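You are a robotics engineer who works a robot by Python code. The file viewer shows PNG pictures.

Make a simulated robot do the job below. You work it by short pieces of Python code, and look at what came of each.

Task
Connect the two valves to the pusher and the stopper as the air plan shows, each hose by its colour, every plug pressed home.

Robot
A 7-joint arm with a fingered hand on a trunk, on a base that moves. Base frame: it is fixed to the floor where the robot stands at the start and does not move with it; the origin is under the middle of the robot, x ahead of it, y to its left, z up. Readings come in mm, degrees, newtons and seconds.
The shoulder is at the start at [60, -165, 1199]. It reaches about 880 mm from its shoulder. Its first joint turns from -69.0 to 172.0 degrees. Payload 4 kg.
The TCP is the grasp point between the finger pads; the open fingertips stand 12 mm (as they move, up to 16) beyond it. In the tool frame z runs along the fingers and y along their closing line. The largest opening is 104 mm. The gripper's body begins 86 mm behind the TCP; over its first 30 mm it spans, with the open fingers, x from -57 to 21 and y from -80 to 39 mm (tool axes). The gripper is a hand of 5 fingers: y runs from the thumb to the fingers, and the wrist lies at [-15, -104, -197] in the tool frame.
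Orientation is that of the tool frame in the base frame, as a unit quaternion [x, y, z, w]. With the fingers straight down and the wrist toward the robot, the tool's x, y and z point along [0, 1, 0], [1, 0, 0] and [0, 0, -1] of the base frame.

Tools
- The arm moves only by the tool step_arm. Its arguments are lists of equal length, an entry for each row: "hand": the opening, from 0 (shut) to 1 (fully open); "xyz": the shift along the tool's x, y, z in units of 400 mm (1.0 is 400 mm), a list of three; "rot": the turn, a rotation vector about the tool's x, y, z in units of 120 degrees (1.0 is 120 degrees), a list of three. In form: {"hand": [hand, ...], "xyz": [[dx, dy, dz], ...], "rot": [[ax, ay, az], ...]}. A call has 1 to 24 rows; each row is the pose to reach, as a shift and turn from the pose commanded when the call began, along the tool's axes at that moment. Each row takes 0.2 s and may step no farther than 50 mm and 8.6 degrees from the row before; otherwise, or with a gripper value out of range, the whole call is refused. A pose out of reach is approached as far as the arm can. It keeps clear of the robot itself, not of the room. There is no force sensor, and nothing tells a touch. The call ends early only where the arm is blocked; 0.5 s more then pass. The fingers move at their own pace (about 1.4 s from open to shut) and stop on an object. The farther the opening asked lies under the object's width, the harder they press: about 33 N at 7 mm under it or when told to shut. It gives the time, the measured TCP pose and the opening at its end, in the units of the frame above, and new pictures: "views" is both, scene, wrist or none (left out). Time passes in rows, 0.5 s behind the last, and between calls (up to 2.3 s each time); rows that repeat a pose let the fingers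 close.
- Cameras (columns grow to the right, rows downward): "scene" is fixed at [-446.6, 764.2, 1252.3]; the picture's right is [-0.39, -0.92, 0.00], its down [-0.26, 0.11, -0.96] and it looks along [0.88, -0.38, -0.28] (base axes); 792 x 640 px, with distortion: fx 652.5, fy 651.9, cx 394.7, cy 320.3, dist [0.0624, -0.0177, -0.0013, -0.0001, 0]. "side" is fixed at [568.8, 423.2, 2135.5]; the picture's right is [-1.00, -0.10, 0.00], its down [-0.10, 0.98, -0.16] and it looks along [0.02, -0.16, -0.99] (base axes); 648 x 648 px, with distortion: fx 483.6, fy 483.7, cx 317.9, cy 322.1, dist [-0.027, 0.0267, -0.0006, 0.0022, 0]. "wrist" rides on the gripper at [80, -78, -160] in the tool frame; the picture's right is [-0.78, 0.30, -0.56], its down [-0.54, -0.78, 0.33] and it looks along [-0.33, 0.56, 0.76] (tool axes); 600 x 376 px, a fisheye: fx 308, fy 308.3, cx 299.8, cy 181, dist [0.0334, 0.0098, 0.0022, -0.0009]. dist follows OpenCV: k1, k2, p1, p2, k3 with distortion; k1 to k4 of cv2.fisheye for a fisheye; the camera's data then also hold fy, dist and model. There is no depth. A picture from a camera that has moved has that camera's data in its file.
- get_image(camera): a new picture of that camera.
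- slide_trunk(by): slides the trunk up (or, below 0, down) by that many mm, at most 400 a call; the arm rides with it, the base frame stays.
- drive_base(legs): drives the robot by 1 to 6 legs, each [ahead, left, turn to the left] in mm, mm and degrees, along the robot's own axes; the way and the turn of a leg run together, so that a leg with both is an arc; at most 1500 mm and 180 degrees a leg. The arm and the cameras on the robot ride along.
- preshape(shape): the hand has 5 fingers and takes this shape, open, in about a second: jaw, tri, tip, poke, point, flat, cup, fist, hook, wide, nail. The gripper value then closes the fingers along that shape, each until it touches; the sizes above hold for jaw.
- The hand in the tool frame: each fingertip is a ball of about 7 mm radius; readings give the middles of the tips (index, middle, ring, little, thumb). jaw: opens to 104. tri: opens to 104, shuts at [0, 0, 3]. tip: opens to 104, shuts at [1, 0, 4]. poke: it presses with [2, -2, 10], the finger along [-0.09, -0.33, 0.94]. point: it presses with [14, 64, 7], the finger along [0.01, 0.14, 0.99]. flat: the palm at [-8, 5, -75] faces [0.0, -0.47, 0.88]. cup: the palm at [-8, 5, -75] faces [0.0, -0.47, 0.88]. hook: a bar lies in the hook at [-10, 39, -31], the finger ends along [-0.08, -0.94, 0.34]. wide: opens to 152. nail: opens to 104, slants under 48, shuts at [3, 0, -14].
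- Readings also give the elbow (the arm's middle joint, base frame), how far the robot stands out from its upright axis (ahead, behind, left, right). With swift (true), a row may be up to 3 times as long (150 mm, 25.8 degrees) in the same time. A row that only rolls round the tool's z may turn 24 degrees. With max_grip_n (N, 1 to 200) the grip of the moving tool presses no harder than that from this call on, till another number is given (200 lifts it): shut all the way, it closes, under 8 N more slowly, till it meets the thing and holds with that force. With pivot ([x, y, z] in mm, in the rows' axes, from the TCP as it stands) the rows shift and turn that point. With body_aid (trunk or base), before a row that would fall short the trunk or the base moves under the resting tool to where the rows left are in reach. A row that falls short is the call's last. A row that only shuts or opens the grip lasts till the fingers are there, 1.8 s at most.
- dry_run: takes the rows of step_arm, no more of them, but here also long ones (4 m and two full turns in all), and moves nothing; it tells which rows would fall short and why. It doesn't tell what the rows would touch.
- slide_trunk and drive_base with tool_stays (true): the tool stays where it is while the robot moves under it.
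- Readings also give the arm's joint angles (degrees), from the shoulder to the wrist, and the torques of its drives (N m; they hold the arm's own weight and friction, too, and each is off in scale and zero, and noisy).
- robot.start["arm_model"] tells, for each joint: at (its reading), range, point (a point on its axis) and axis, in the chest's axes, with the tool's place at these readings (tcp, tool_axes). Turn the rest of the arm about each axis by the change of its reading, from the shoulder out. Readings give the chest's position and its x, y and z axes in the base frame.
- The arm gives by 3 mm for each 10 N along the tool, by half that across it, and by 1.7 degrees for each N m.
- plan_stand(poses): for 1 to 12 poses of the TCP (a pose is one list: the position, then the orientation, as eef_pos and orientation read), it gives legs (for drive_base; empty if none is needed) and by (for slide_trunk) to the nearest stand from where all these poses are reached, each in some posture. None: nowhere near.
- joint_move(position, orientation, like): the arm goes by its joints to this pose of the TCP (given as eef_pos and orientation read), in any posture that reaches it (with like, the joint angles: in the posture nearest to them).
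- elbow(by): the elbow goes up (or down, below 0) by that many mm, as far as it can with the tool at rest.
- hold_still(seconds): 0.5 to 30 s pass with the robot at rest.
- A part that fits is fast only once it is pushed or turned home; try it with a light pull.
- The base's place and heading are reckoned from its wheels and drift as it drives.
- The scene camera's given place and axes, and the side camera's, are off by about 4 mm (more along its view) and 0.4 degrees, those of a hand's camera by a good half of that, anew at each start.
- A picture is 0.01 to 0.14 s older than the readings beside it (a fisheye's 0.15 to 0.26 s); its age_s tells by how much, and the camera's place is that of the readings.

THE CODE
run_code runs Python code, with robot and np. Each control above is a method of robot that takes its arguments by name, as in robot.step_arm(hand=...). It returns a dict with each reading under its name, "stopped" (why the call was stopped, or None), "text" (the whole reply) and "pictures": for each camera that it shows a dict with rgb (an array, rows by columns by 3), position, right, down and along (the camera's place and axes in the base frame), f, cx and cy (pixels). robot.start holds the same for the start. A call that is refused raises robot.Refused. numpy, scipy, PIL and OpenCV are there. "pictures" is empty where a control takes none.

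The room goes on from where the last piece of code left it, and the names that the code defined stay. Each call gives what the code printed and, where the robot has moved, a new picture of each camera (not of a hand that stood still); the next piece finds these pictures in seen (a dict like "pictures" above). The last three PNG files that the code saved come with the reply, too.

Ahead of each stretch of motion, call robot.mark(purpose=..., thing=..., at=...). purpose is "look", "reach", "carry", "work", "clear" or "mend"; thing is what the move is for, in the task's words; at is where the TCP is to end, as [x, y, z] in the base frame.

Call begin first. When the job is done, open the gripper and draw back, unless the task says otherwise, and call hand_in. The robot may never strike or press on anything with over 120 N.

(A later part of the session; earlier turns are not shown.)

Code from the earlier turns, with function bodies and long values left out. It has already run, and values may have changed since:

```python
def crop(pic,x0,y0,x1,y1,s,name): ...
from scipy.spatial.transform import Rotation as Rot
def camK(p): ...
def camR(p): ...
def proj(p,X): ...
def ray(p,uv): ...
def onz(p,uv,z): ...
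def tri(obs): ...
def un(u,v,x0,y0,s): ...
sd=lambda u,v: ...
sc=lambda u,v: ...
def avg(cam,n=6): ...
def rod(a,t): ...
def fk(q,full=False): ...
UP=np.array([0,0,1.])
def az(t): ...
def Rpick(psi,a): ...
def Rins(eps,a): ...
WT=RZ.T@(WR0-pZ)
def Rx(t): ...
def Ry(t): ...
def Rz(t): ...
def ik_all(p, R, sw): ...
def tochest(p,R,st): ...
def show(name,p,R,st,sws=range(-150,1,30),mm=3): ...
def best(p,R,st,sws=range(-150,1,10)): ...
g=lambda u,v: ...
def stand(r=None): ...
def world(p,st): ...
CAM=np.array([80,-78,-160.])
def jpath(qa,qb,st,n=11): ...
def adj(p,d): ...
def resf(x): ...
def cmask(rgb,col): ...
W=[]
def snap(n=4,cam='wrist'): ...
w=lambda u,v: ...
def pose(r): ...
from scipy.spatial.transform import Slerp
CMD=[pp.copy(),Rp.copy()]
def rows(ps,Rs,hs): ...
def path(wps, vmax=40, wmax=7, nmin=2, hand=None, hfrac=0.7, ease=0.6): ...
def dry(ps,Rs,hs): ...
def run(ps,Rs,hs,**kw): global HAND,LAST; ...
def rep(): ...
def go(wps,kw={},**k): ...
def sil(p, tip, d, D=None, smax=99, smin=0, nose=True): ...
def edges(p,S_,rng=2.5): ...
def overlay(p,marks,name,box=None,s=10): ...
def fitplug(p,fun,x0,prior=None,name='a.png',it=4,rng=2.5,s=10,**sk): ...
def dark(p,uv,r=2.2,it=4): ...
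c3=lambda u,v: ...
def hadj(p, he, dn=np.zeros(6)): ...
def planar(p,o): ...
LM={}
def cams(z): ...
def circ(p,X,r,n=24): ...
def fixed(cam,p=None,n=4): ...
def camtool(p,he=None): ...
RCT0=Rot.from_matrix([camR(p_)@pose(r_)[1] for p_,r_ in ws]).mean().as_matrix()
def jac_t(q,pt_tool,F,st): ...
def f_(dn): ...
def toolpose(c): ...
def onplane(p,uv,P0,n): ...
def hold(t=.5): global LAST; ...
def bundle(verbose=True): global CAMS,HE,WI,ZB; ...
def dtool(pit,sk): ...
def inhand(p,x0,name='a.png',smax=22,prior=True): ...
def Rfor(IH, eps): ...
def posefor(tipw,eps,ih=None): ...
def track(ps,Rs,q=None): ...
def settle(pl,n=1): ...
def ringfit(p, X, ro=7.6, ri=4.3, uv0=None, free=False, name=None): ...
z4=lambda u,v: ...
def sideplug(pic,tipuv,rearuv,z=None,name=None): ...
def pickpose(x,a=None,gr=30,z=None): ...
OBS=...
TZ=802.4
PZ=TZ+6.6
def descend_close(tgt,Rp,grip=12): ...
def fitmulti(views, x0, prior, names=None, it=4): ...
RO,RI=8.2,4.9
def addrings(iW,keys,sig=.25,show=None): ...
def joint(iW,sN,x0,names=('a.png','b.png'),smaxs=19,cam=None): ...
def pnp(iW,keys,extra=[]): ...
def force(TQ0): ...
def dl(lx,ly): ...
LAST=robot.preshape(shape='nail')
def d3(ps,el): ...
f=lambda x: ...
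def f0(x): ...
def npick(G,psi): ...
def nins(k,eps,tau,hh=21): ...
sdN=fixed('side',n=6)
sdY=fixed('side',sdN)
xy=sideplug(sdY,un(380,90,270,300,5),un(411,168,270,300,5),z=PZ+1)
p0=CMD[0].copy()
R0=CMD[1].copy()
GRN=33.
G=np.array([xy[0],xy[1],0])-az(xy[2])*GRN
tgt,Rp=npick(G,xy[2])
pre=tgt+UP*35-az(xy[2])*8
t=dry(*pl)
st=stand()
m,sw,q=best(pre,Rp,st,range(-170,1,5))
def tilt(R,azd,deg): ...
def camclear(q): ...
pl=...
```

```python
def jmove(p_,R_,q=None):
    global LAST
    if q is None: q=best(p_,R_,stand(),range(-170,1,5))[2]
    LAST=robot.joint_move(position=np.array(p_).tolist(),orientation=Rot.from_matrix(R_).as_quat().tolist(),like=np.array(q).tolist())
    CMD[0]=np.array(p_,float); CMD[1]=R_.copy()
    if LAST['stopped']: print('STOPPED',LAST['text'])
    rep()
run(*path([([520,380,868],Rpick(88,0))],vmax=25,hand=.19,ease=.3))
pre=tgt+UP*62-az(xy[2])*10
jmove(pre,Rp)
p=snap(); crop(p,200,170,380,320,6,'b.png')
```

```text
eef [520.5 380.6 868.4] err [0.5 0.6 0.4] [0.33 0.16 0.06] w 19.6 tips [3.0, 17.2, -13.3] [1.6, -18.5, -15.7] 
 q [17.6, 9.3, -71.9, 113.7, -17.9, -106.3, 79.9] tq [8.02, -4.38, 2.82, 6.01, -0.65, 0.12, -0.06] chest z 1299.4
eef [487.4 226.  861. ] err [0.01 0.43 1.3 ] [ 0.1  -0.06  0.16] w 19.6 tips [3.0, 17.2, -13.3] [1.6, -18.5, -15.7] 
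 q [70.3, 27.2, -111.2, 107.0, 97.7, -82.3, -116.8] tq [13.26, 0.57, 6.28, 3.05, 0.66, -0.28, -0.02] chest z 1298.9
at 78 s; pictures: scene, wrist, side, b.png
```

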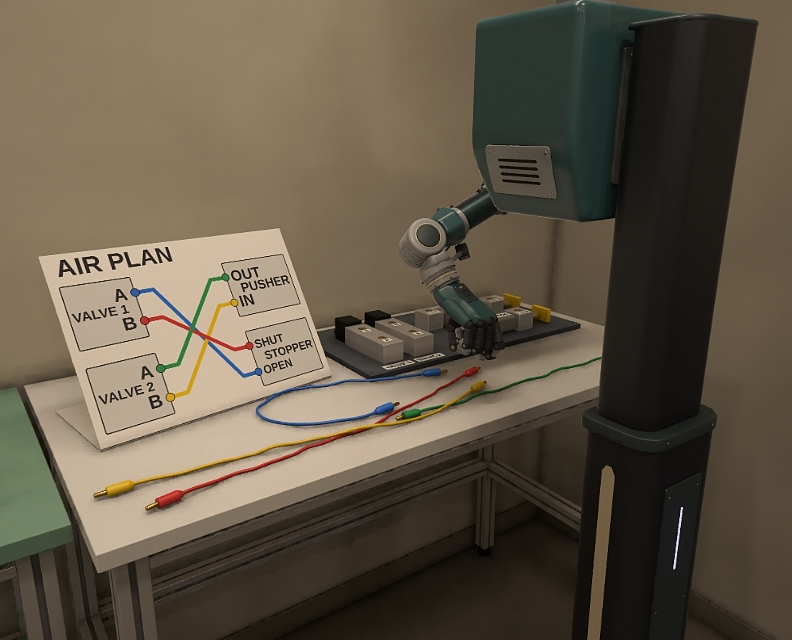

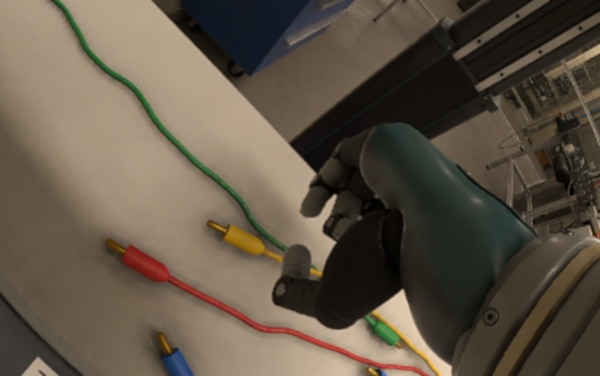

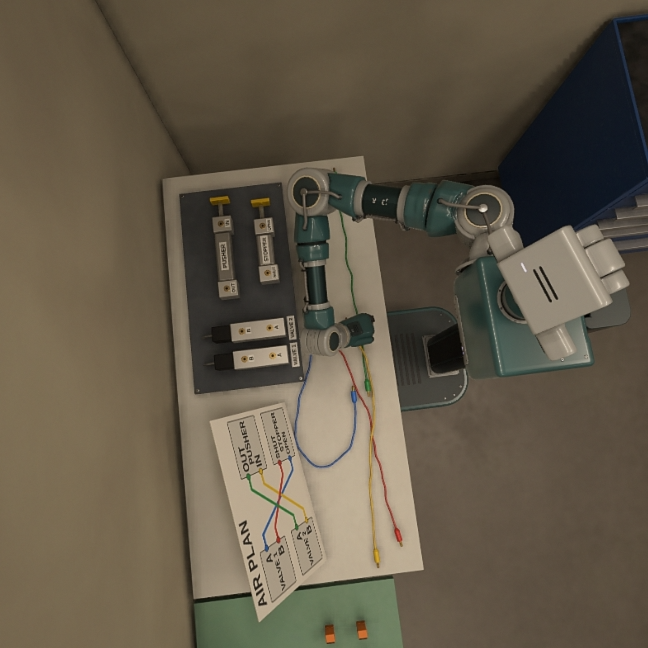

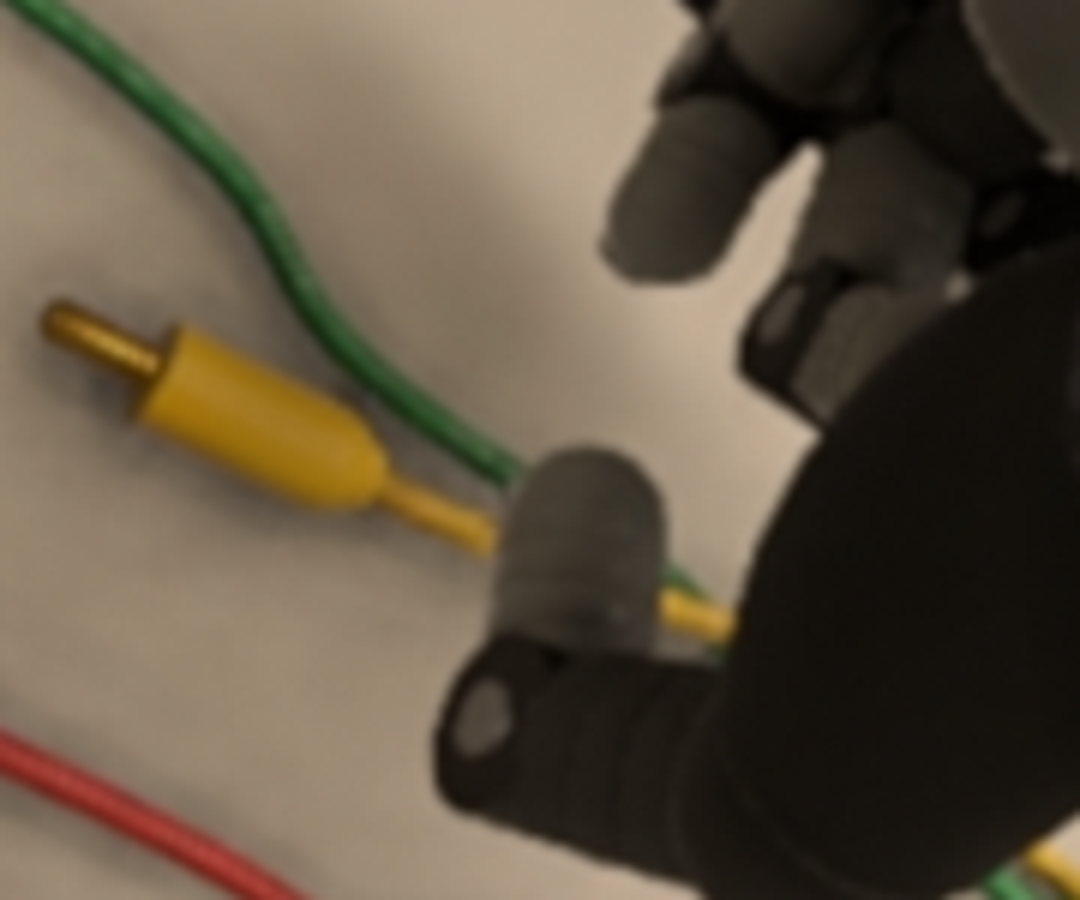

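```python
c=hadj(W[-1],HE); sY=fixed('scene',n=6); sdY=fixed('side',sdY)
z6=lambda u,v:un(u,v,200,170,6)
t0=onz(c,z6(45,312),PZ); 
ff=lambda x:(x[:3],d3(x[3],x[4])); fw=lambda x:(x[:3]+x[5:8],d3(x[3],x[4]))
xY,s_=fitmulti([(c,fw,{},2.5,.3),(sY,ff,{},1.5,.4),(sdY,ff,{},1.5,.3)],[t0[0],t0[1],PZ,-62,-2,0,0,0],lambda x:np.r_[x[5:8]/.8],['a.png','b.png',None]); print(xY,s_)
h_=az(xY[3]); yv=np.cross(h_,UP); T=xY[:3]+xY[5:8]
for uv in [(200,140),(270,225),(310,300),(350,350),(420,410),(500,470)]:
    g_=onz(c,z6(*uv),TZ+2.5)-T; print('green: behind tip',round(-g_@h_,1),'side',round(g_@yv,1))
for uv in [(20,755),(270,890)]:
    g_=onz(c,z6(*uv),TZ+2.5)-T; print('red: behind tip',round(-g_@h_,1),'side',round(g_@yv,1))
```

```text
[509.89 185.51 807.45 -59.84  -2.47  -1.01   0.44  -0.62] [0.34 0.37 0.43 0.35 0.89 0.68 0.37 1.42]
green: behind tip 9.6 side 32.4
green: behind tip 23.1 side 26.6
green: behind tip 32.2 side 19.9
green: behind tip 40.0 side 16.3
green: behind tip 52.4 side 13.3
green: behind tip 66.7 side 10.9
red: behind tip 18.6 side -50.2
red: behind tip 54.2 side -53.8
at 78 s; pictures: a.png, b.png
```

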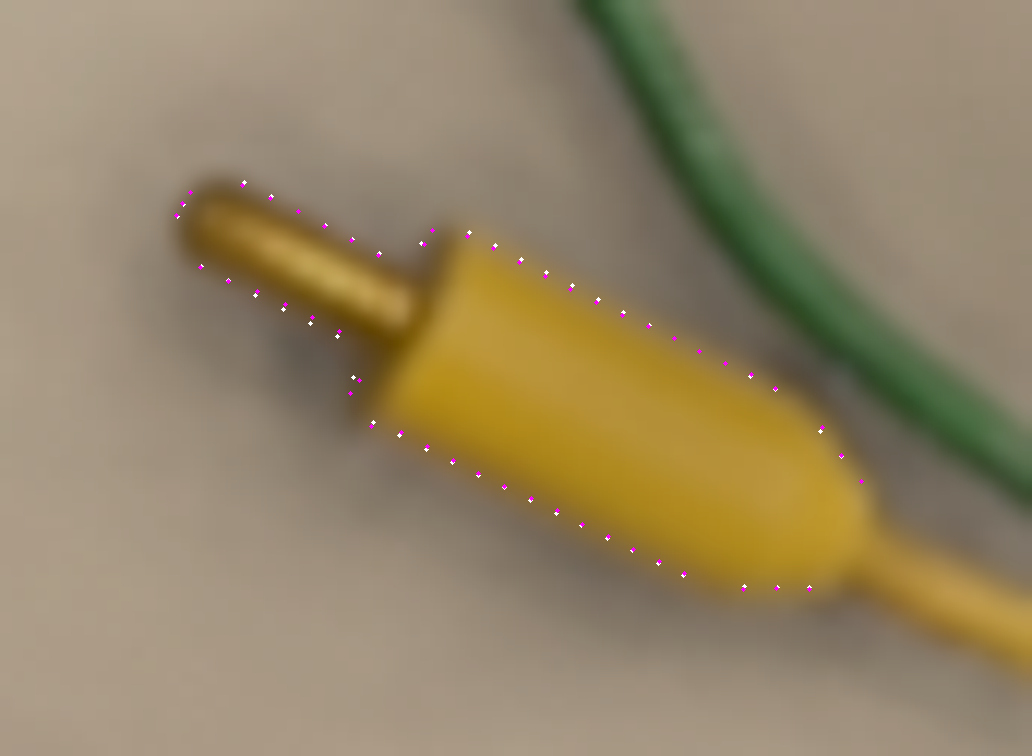

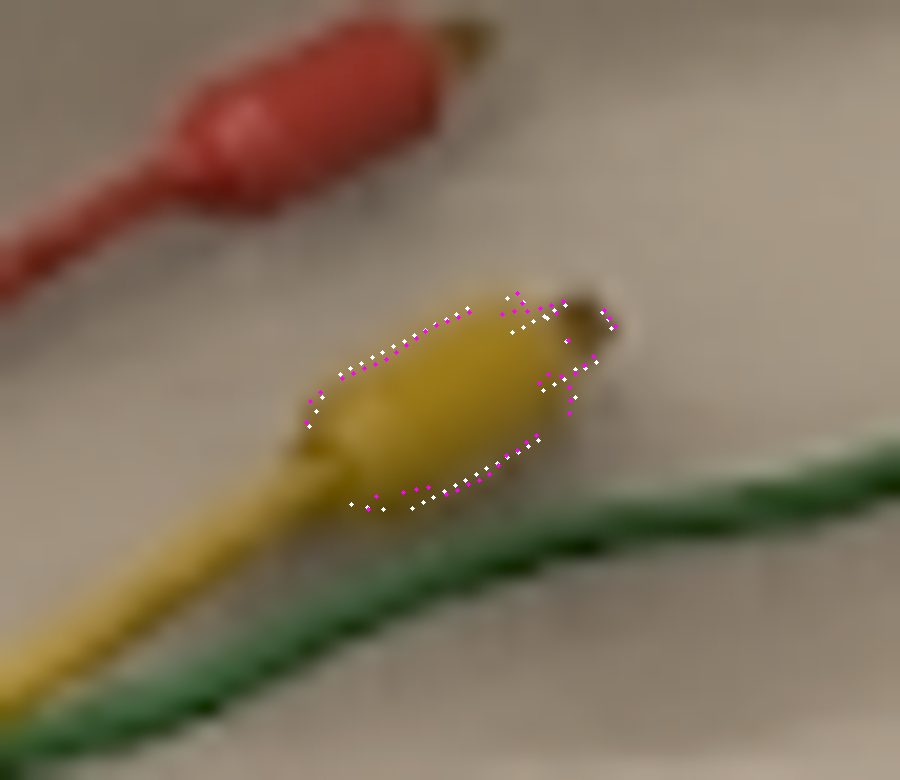

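```python
T=xY[:3]+xY[5:8]*.6; psi=xY[3]; FTN=np.array([2.5,-.5,-14.4])
G=T-az(psi)*31; Rp=Rpick(psi,0); tgt=np.r_[(G-Rp@FTN-Rp[:,1]*2.0)[:2],796.3]; print(tgt)
TQ0=np.array(LAST['joint torques'])
run(*settle(path([(tgt+UP*18,Rp),(tgt,Rp)],vmax=14,ease=.9),1)); print(force(TQ0))
p=snap(); crop(p,240,180,380,310,8,'b.png'); sN=fixed('scene',n=6); crop(sN,450,355,510,405,16,'c.png')
```

```text
[493.75 215.49 796.3 ]
eef [492.9 215.6 796.7] err [-0.85  0.11  0.4 ] [ 0.07  0.36 -0.16] w 20.0 tips [3.6, 16.8, -14.0] [1.6, -18.5, -15.7] 
 q [65.3, 25.0, -114.8, 97.9, 93.9, -78.9, -124.1] tq [12.98, -0.13, 5.6, 1.98, 0.18, -0.01, -0.06] chest z 1297.6
[-0.87 -0.19  3.88]
at 79 s; pictures: scene, wrist, side, b.png, c.png
```

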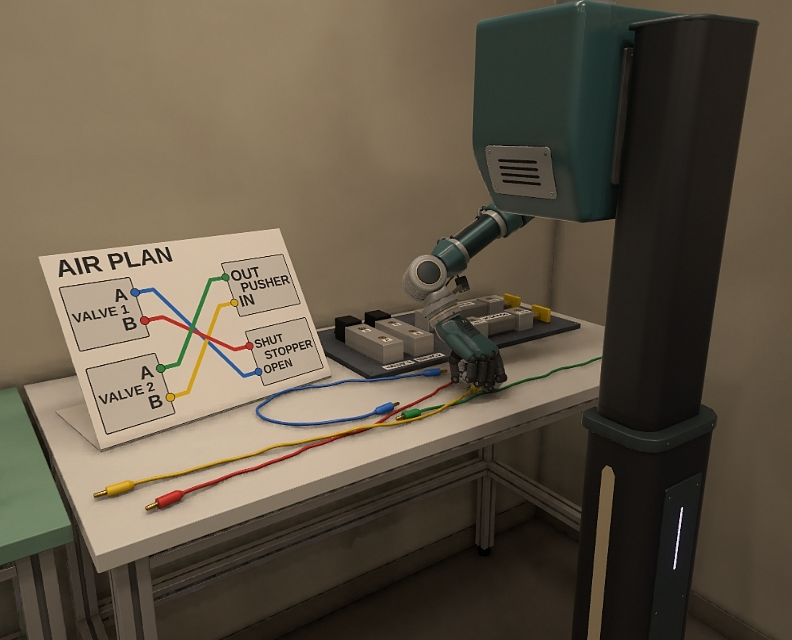

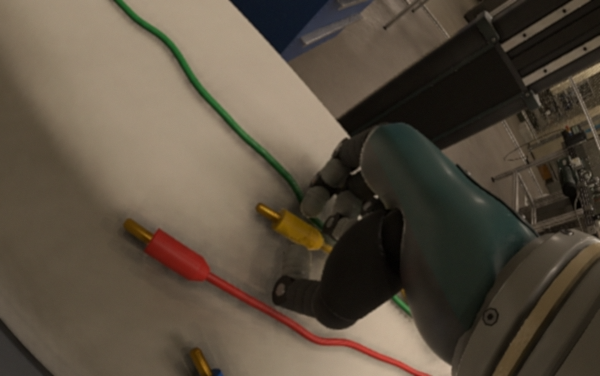

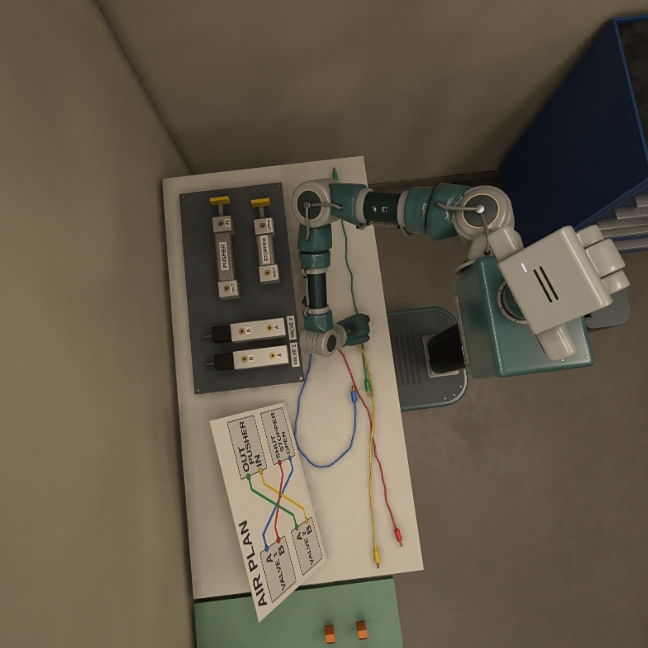

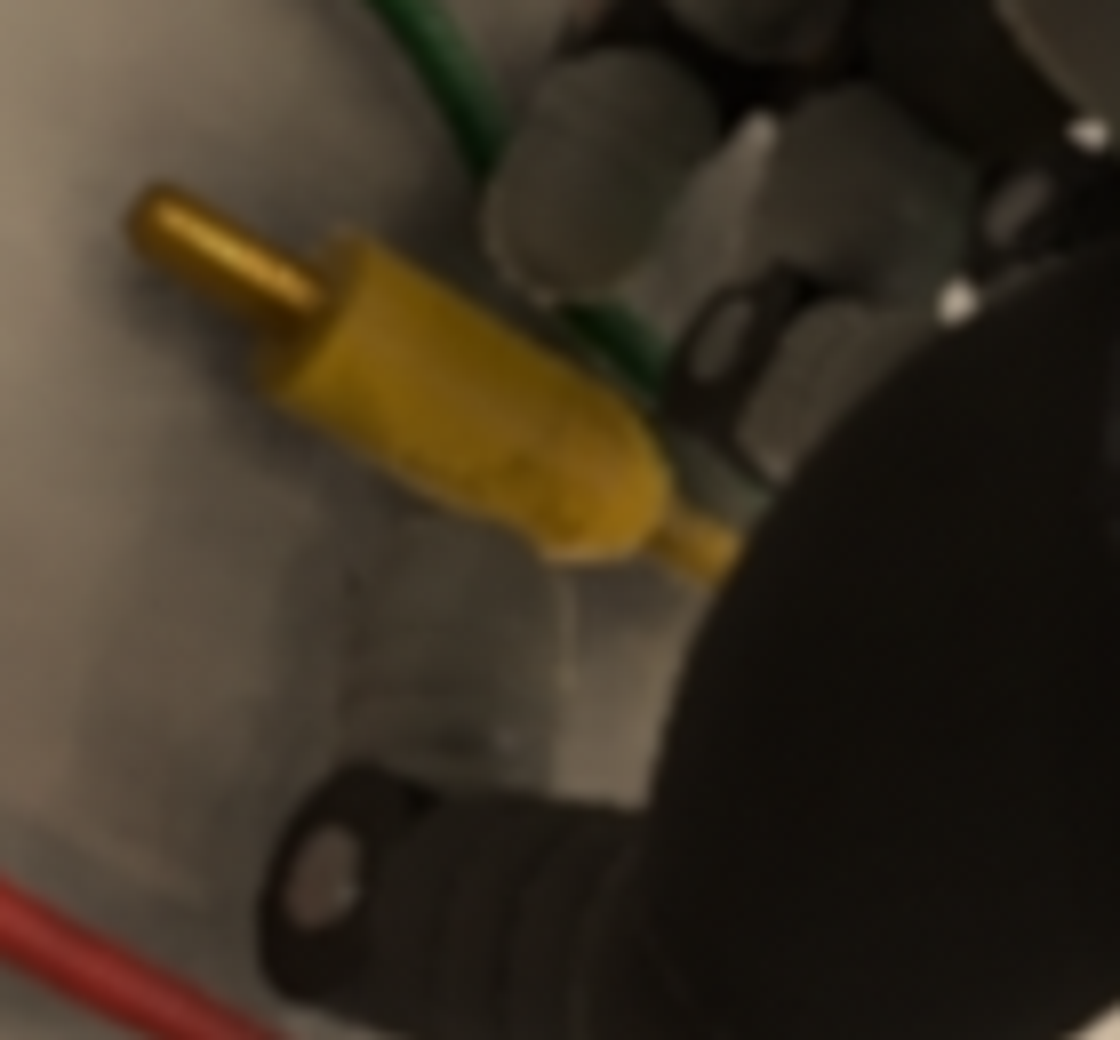

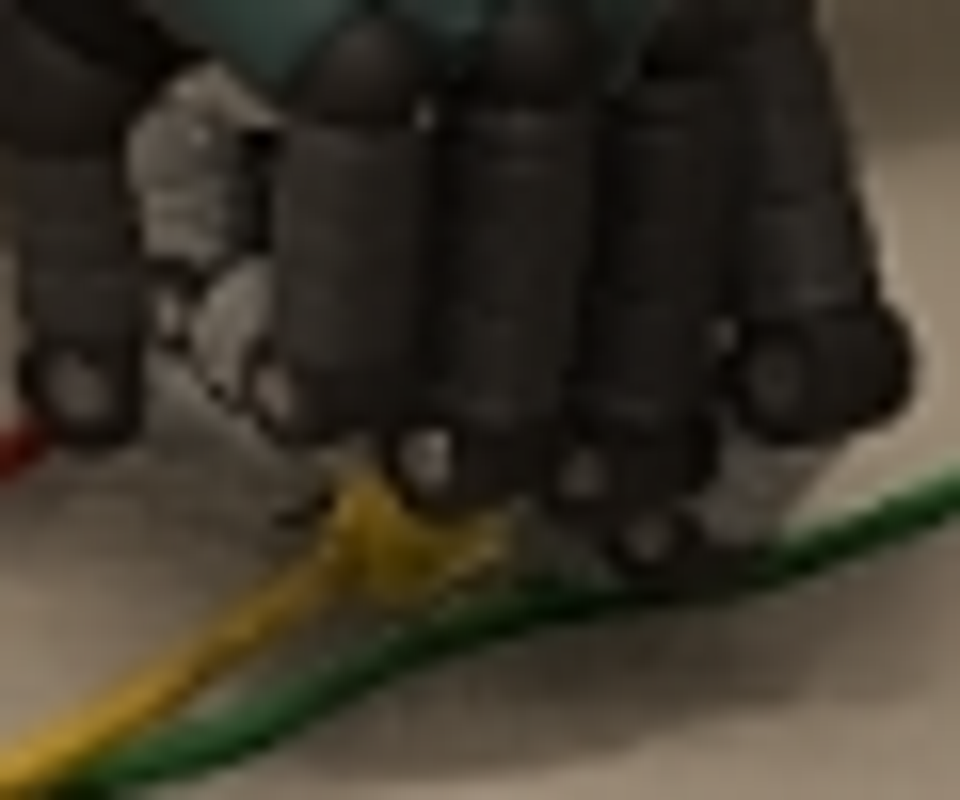

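```python
p0=CMD[0].copy(); R0=CMD[1].copy()
ps=np.array([p0+[0,0,z] for z in (-.6,-.6,-.6,-.6,4,12,20,24)])
run(ps,np.array([R0]*len(ps)),[0]*len(ps),max_grip_n=10); print(LAST['fingertips'])
p=snap(); crop(p,240,180,380,310,8,'b.png'); sN=fixed('scene',n=6); crop(sN,450,345,510,395,16,'c.png')
```

```text
eef [493.  214.1 820.2] err [-0.75 -1.39 -0.1 ] [ 0.21  0.14 -0.26] w 9.0 tips [3.0, 11.3, -14.2] [3.0, -12.4, -15.6] 
 q [67.2, 26.5, -113.6, 101.6, 94.8, -80.5, -122.3] tq [13.38, 0.04, 5.88, 2.55, 0.67, -0.48, -0.03] chest z 1297.5
[[3.0, 11.3, -14.2], [-7.4, -1.9, -58.3], [-25.4, -5.2, -65.1], [-37.3, -5.9, -68.7], [3.0, -12.4, -15.6]]
at 82 s; pictures: scene, wrist, side, b.png, c.png
```

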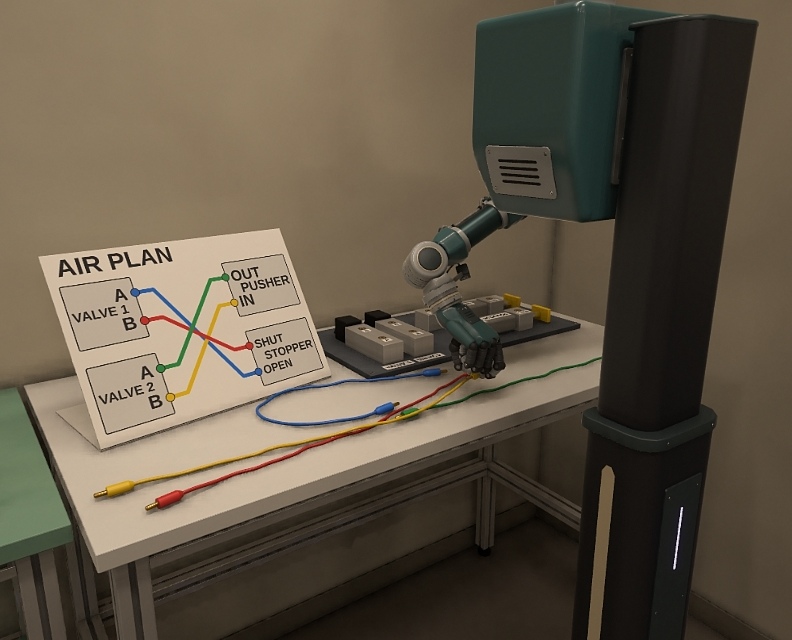

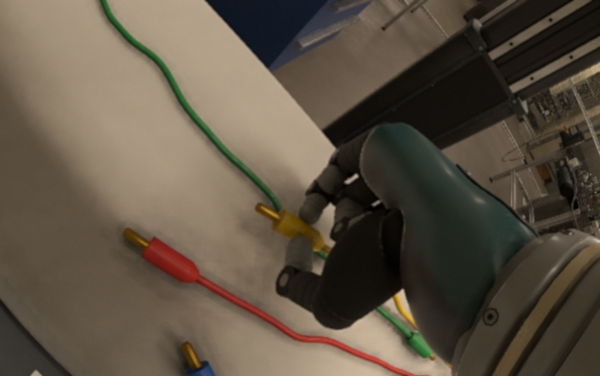

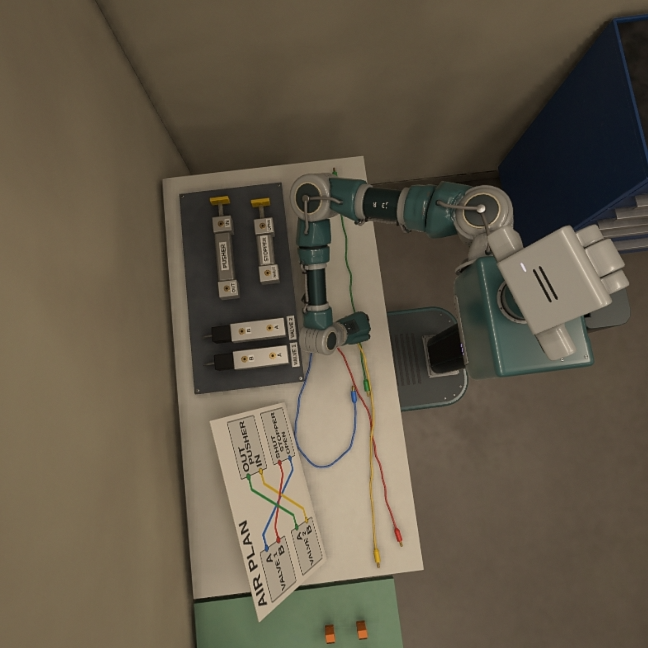

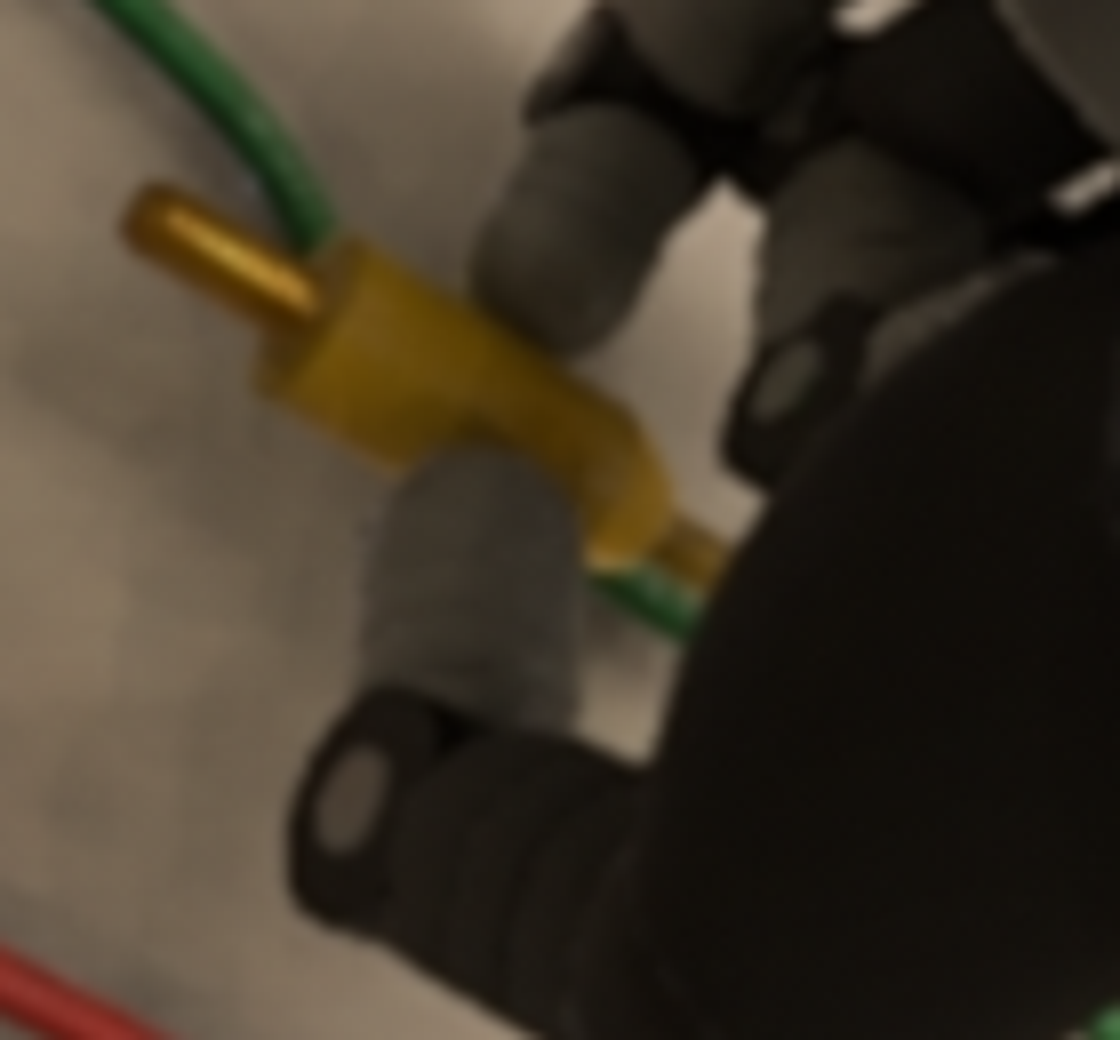

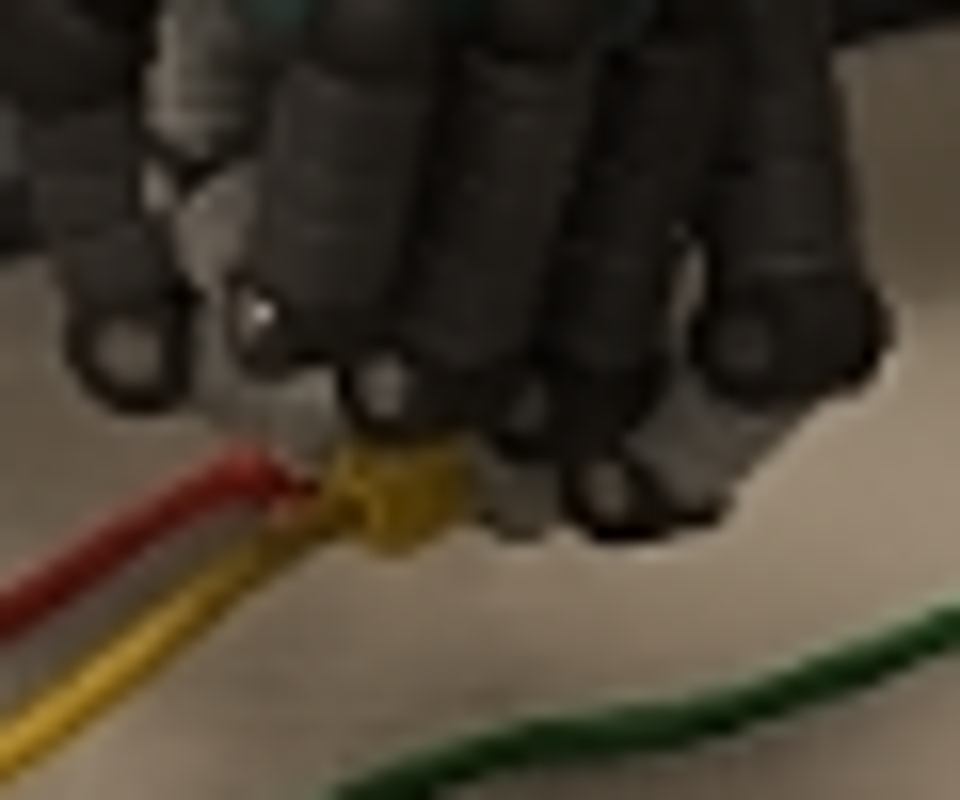

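```python
GY=-.3; GZ=-12.8
def inhand2(p,x0,name='a.png',smax=24,rng=2.5):
    q=camtool(p); x0=np.array(x0,float)
    def pr(x):
        d=dtool(x[3],x[4]); g=x[:3]-d*(x[0]-2.8)/d[0]; return np.r_[(g[1]-GY)/.8,(g[2]-GZ)/1.5,(x[3]-x0[3])/3]
    x=fitplug(q,lambda x:(x[:3],dtool(x[3],x[4])),x0,prior=pr,name=name,smax=smax,s=12,rng=rng); d=dtool(x[3],x[4]); print('in hand',x,'at the tips',x[:3]-d*(x[0]-2.8)/d[0]); return x
q=camtool(W[-1]); t0=onplane(q,un(128,212,240,180,8),np.array([0,0,-12.5]),UP); print(t0)
IH=inhand2(W[-1],[*t0,0,0])
def inspose(k,dz,eps,tau,ih=None,d=(0,0)):
    ih=IH if ih is None else ih; R=Rins(eps,tau); return LM[k]+[d[0],d[1],dz]-R@ih[:3],R
def cambottom(p_,R_): return (p_+R_@[84,-85,-170.])[2]-13*np.abs((R_@RCT0.T)[2]).sum()
EPS=10
pg,Rg=inspose('V2B',32,EPS,12); sl=Slerp([0,1],Rot.from_matrix([CMD[1],Rg]))
print(np.degrees(Rot.from_matrix(Rg@CMD[1].T).as_rotvec()),pg,pg+Rg@CAM,cambottom(pg,Rg))
pl=settle(path([(CMD[0]+[10,-5,60],sl(.06).as_matrix()),([620,225,985],sl(.45).as_matrix()),([745,245,975],sl(.85).as_matrix()),(pg,Rg)],vmax=30,ease=.8),1); print(len(pl[0]),dry(*pl)[:200])
for o,p_,R_ in list(zip(track(pl[0],pl[1]),pl[0],pl[1]))[::3]: print(o,p_.round(),(p_+R_@CAM).round(),(p_+R_@WT).round())
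```

```text
[ 34.64  -2.54 -12.5 ]
fit rms px 0.6 n 27 / 27
in hand [32.85  0.85 -7.47  2.33  1.66] at the tips [ 2.8  -0.02 -8.69]
[ 81.04 -37.65 -90.48] [798.51 257.98 915.4 ] [641.54 151.1  870.42] 849.1162182150321
23 every row is in reach
fingertips at the last pose, as now bent (base frame): [[782.0, 266.0, 915.0], [744.0, 245.0, 935.0], [742.0, 243.0, 953.0], [740.0, 241.0, 966.0], [786.0, 242.0, 916.0]]
(array([  68.,   27., -113.,  103.,   95.,  -81., -121.]), 34, -96) [494. 215. 829.] [601. 181. 989.] [ 577.  277. 1027.]
(array([  73.,   34., -110.,  112.,   97.,  -79., -118.]), 32, -96) [504. 210. 880.] [ 601.  157. 1041.] [ 584.  251. 1085.]
(array([  78.,   48., -105.,  122.,   98.,  -69., -114.]), 22, -96) [540. 214. 939.] [ 601.  106. 1089.] [ 601.  190. 1153.]
(array([  81.,   60., -101.,  123.,   99.,  -54., -114.]), 21, -96) [606. 223. 983.] [ 610.   68. 1102.] [ 622.  131. 1186.]
(array([  71.,   66.,  -96.,  122.,   89.,  -31., -108.]), 22, -96) [668. 232. 984.] [ 607.   59. 1052.] [ 621.   91. 1151.]
(array([ 45.,  63., -75., 117.,  58., -15., -82.]), 27, -88) [725. 241. 978.] [611.  84. 992.] [ 618.   85. 1097.]
(array([ 16.,  47., -44., 107.,  41., -11., -81.]), 37, -64) [772. 251. 952.] [627. 124. 926.] [ 623.  104. 1029.]
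(array([  11.,   35.,  -38.,   97.,   53.,   -4., -102.]), 47, -52) [799. 258. 915.] [642. 151. 870.] [630. 122. 971.]
at 82 s; pictures: scene, wrist, side, a.png
```

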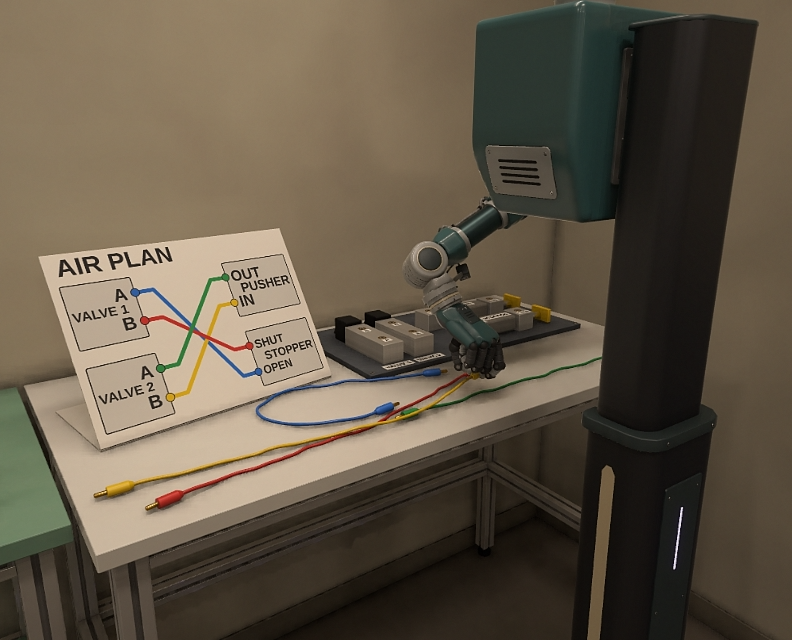

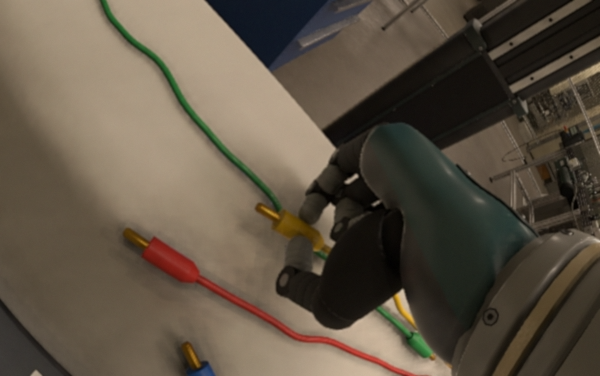

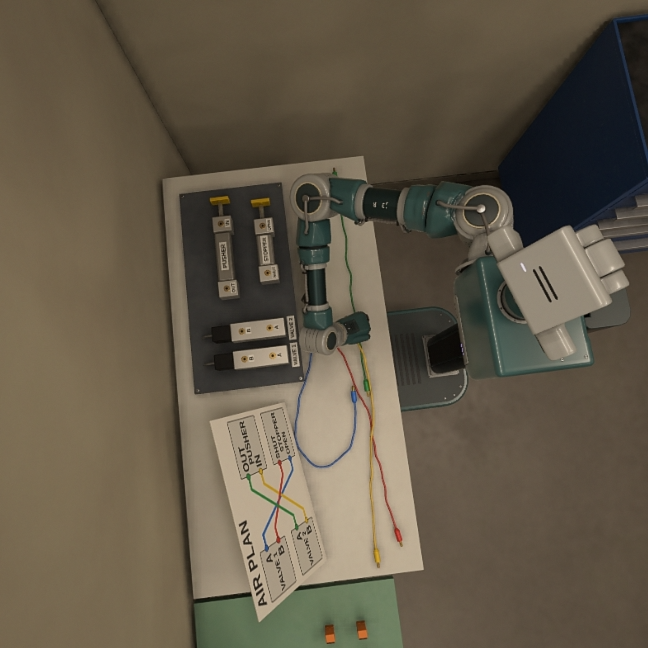

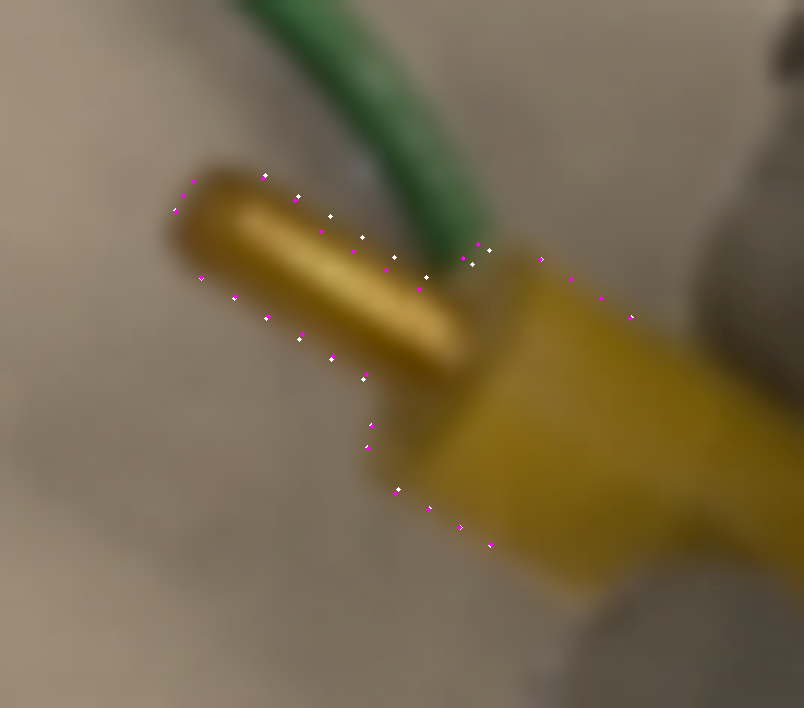

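```python
IH=np.array([34.2,-1.2,-11.8,1,-.5])
pg,Rg=inspose('V2B',38,EPS,22); sl=Slerp([0,1],Rot.from_matrix([CMD[1],Rg]))
robot.mark(purpose="carry",thing="yellow hose's plug to valve 2 B",at=inspose('V2B',2,EPS,10)[0].tolist())
pl=settle(path([(CMD[0]+[10,-8,60],sl(.06).as_matrix()),([620,200,985],sl(.45).as_matrix()),([755,225,980],sl(.85).as_matrix()),(pg,Rg)],vmax=30,ease=.85),1); t=dry(*pl); print(len(pl[0]),t[:200])
if t.startswith('every'):
    run(*pl); p=snap(); crop(p,150,120,350,290,6,'b.png'); sN=fixed('scene',n=8); crop(sN,355,265,425,335,14,'c.png')
```

```text
24 every row is in reach
fingertips at the last pose, as now bent (base frame): [[792.0, 270.0, 921.0], [757.0, 250.0, 948.0], [758.0, 248.0, 966.0], [758.0, 247.0, 979.0], [795.0, 246.0, 921.0]]
eef [806.7 261.  915.6] err [-0.92 -0.67 -2.52] [-0.25  0.09  0.22] w 8.9 tips [3.0, 11.3, -14.2] [3.1, -12.5, -16.3] 
 q [22.6, 42.0, -50.0, 97.6, 22.8, -10.8, -54.3] tq [11.16, 5.35, 6.76, 5.82, -0.04, 0.92, 0.03] chest z 1301.8
at 87 s; pictures: scene, wrist, side, b.png, c.png
```

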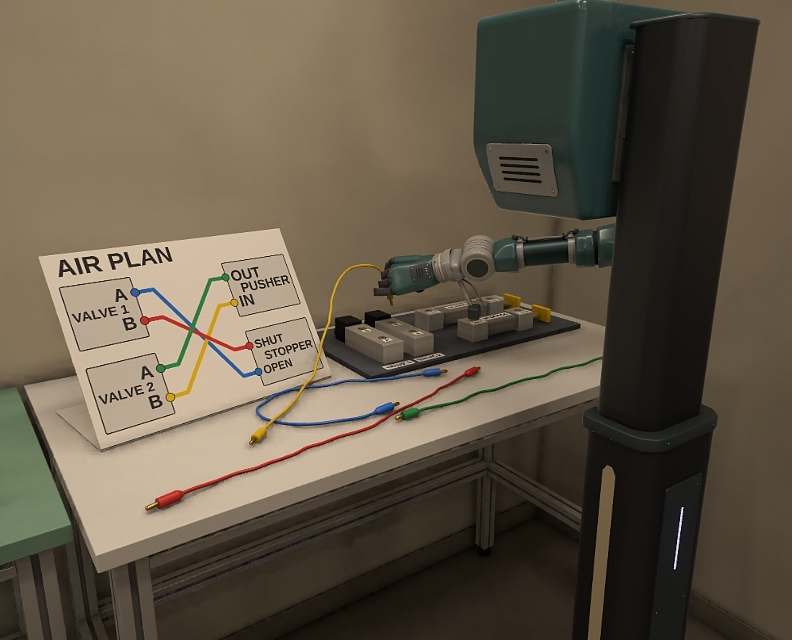

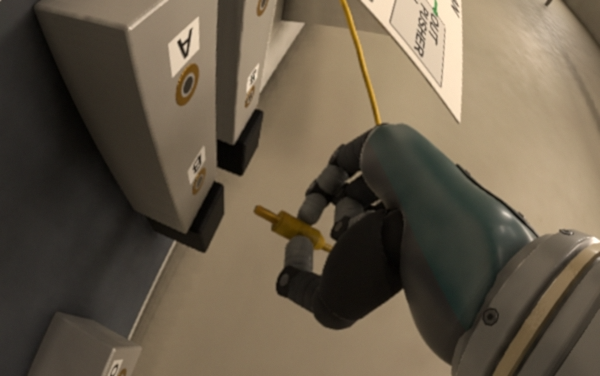

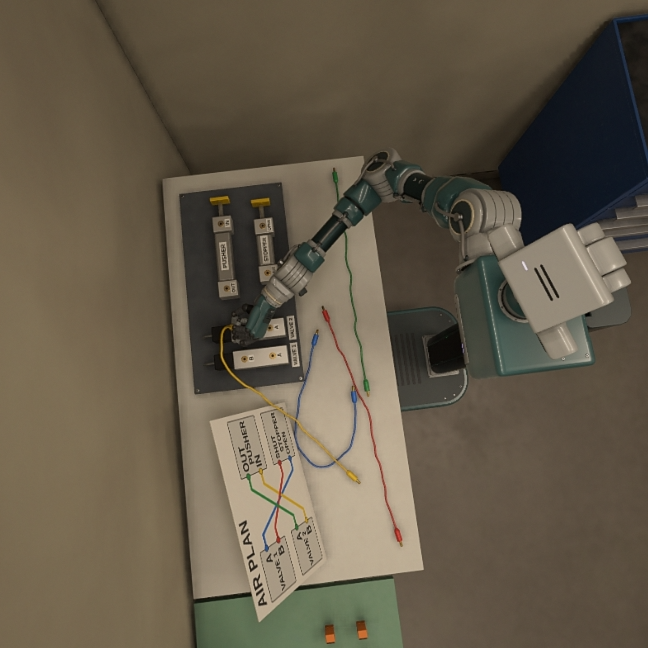

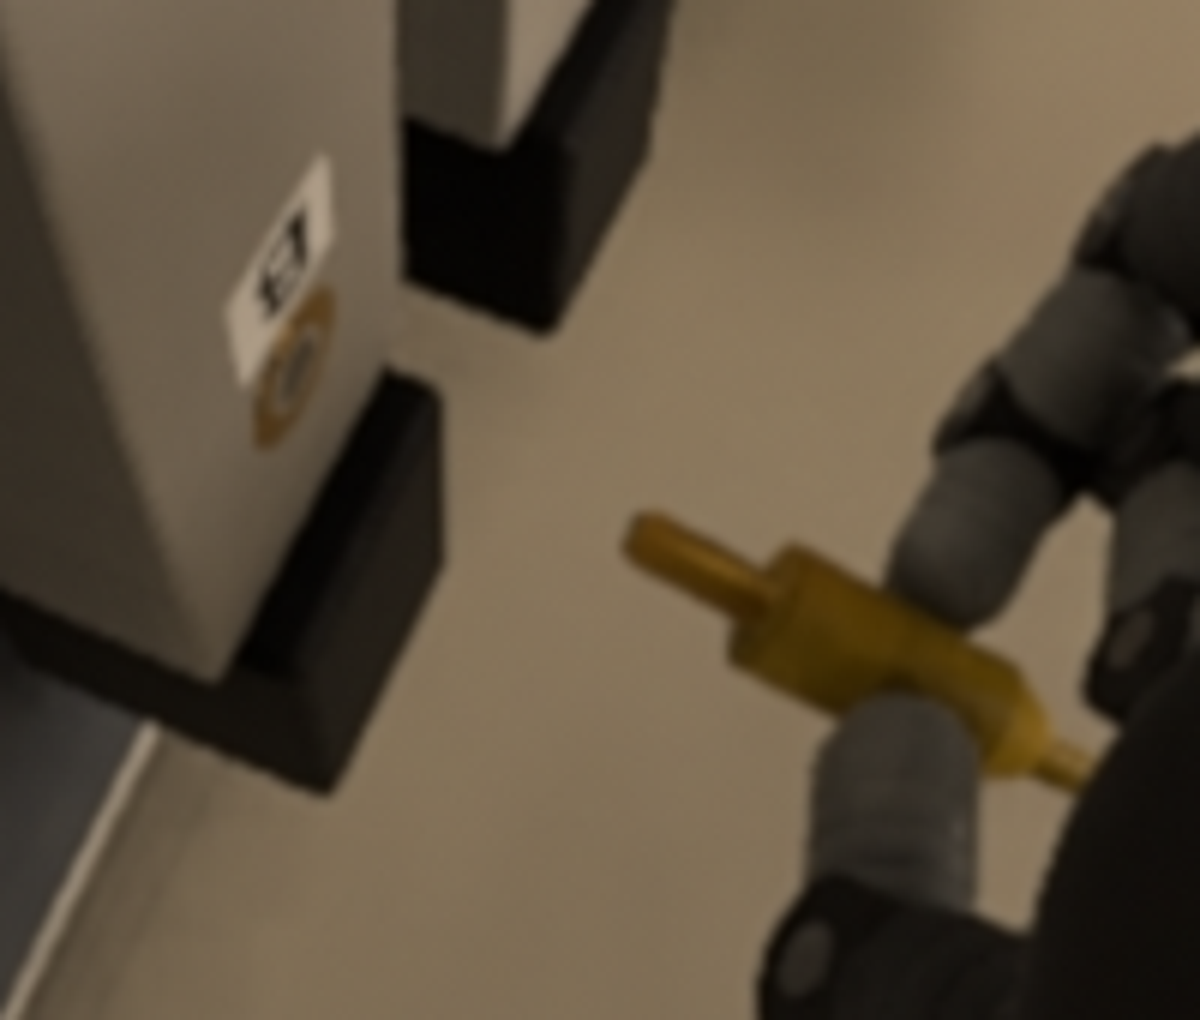

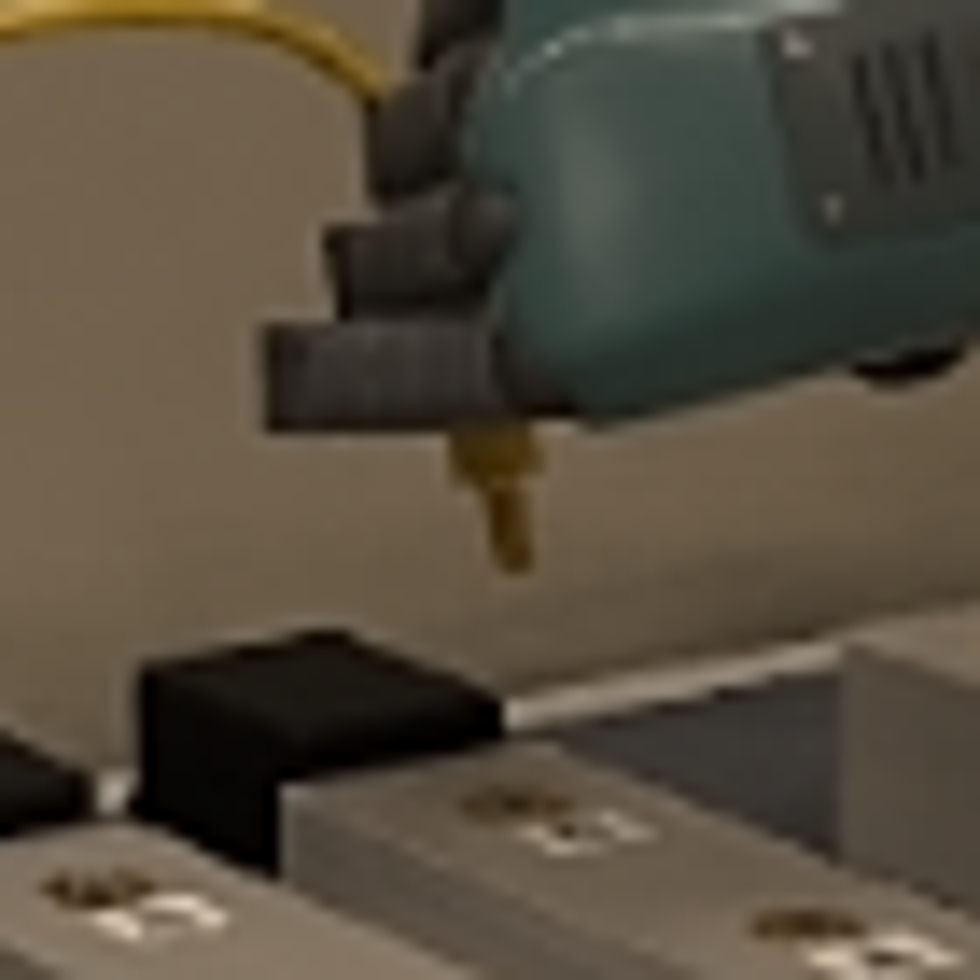

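```python
def addrings(iW,keys,sig=.25):
    p=hadj(W[iW],HE)
    for k in keys:
        u0=proj(p,LM[k])[0]; u=ringfit(p,LM[k],ro=RO,ri=RI); u=ringfit(p,LM[k],uv0=u,ro=RO,ri=RI); print(k,'ring-pred',u-u0); OBS.append((iW,k,u,sig))
iW=len(W)-1; addrings(iW,['V2A','V2B','V1B']); bundle(False); print(HE,ZB[-6:],LM['V2B'])
def joint2(c,sN,x0,names=('a.png','b.png'),smaxs=19,smin=0,psig=4):
    pt,Rt=toolpose(c); x0=np.array(x0,float)
    fw=lambda x:(pt+Rt@x[:3],Rt@dtool(x[3],x[4]))
    fs=lambda x:(pt+Rt@x[:3]+x[5]*sN['right']+x[6]*sN['down'],Rt@dtool(x[3],x[4]))
    def pr(x):
        d=dtool(x[3],x[4]); g=x[:3]-d*(x[0]-2.8)/d[0]; return np.r_[(g[1]-GY)/.7,(g[2]-GZ)/1.,(x[3]-x0[3])/psig,x[5]/.4,x[6]/.7]
    x,sd_=fitmulti([(c,fw,dict(smax=25,smin=smin),2.0,.3),(sN,fs,dict(smax=smaxs,smin=smin),1.6,.3)],np.r_[x0[:5],0,0],pr,names)
    tw,dw=fw(x); d=dtool(x[3],x[4]); print('in hand',x,'+-',sd_,'at tips',x[:3]-d*(x[0]-2.8)/d[0],'\n tip',tw,'lean deg',np.degrees(dw[:2])); return x[:5],tw,dw,pt,Rt
sN=fixed('scene',sN)
IH,tw,dw,pt,Rt=joint2(CAMS[iW],sN,IH); print('tip-socket',tw-LM['V2B'],'tool-cmd',pt-CMD[0])
```

```text
V2A ring-pred [-2.93  1.55]
V2B ring-pred [-1.64  2.51]
V1B ring-pred [-1.53  1.32]
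[-0.33  0.55 -0.44 -0.05  0.2   0.26] [-0.07  1.05  0.15  0.03  0.05  0.02] [784.87 256.07 852.81]
in hand [33.27 -1.46 -8.66  2.96 -0.81 -0.07  0.47] +- [0.18 0.27 0.53 1.12 0.63 0.41 0.36] at tips [  2.8   -1.03 -10.24] 
 tip [786.52 254.84 889.15] lean deg [-18.37  -4.37]
tip-socket [ 1.65 -1.23 36.34] tool-cmd [-1.13 -1.64 -1.44]
at 87 s; pictures: a.png, b.png
```

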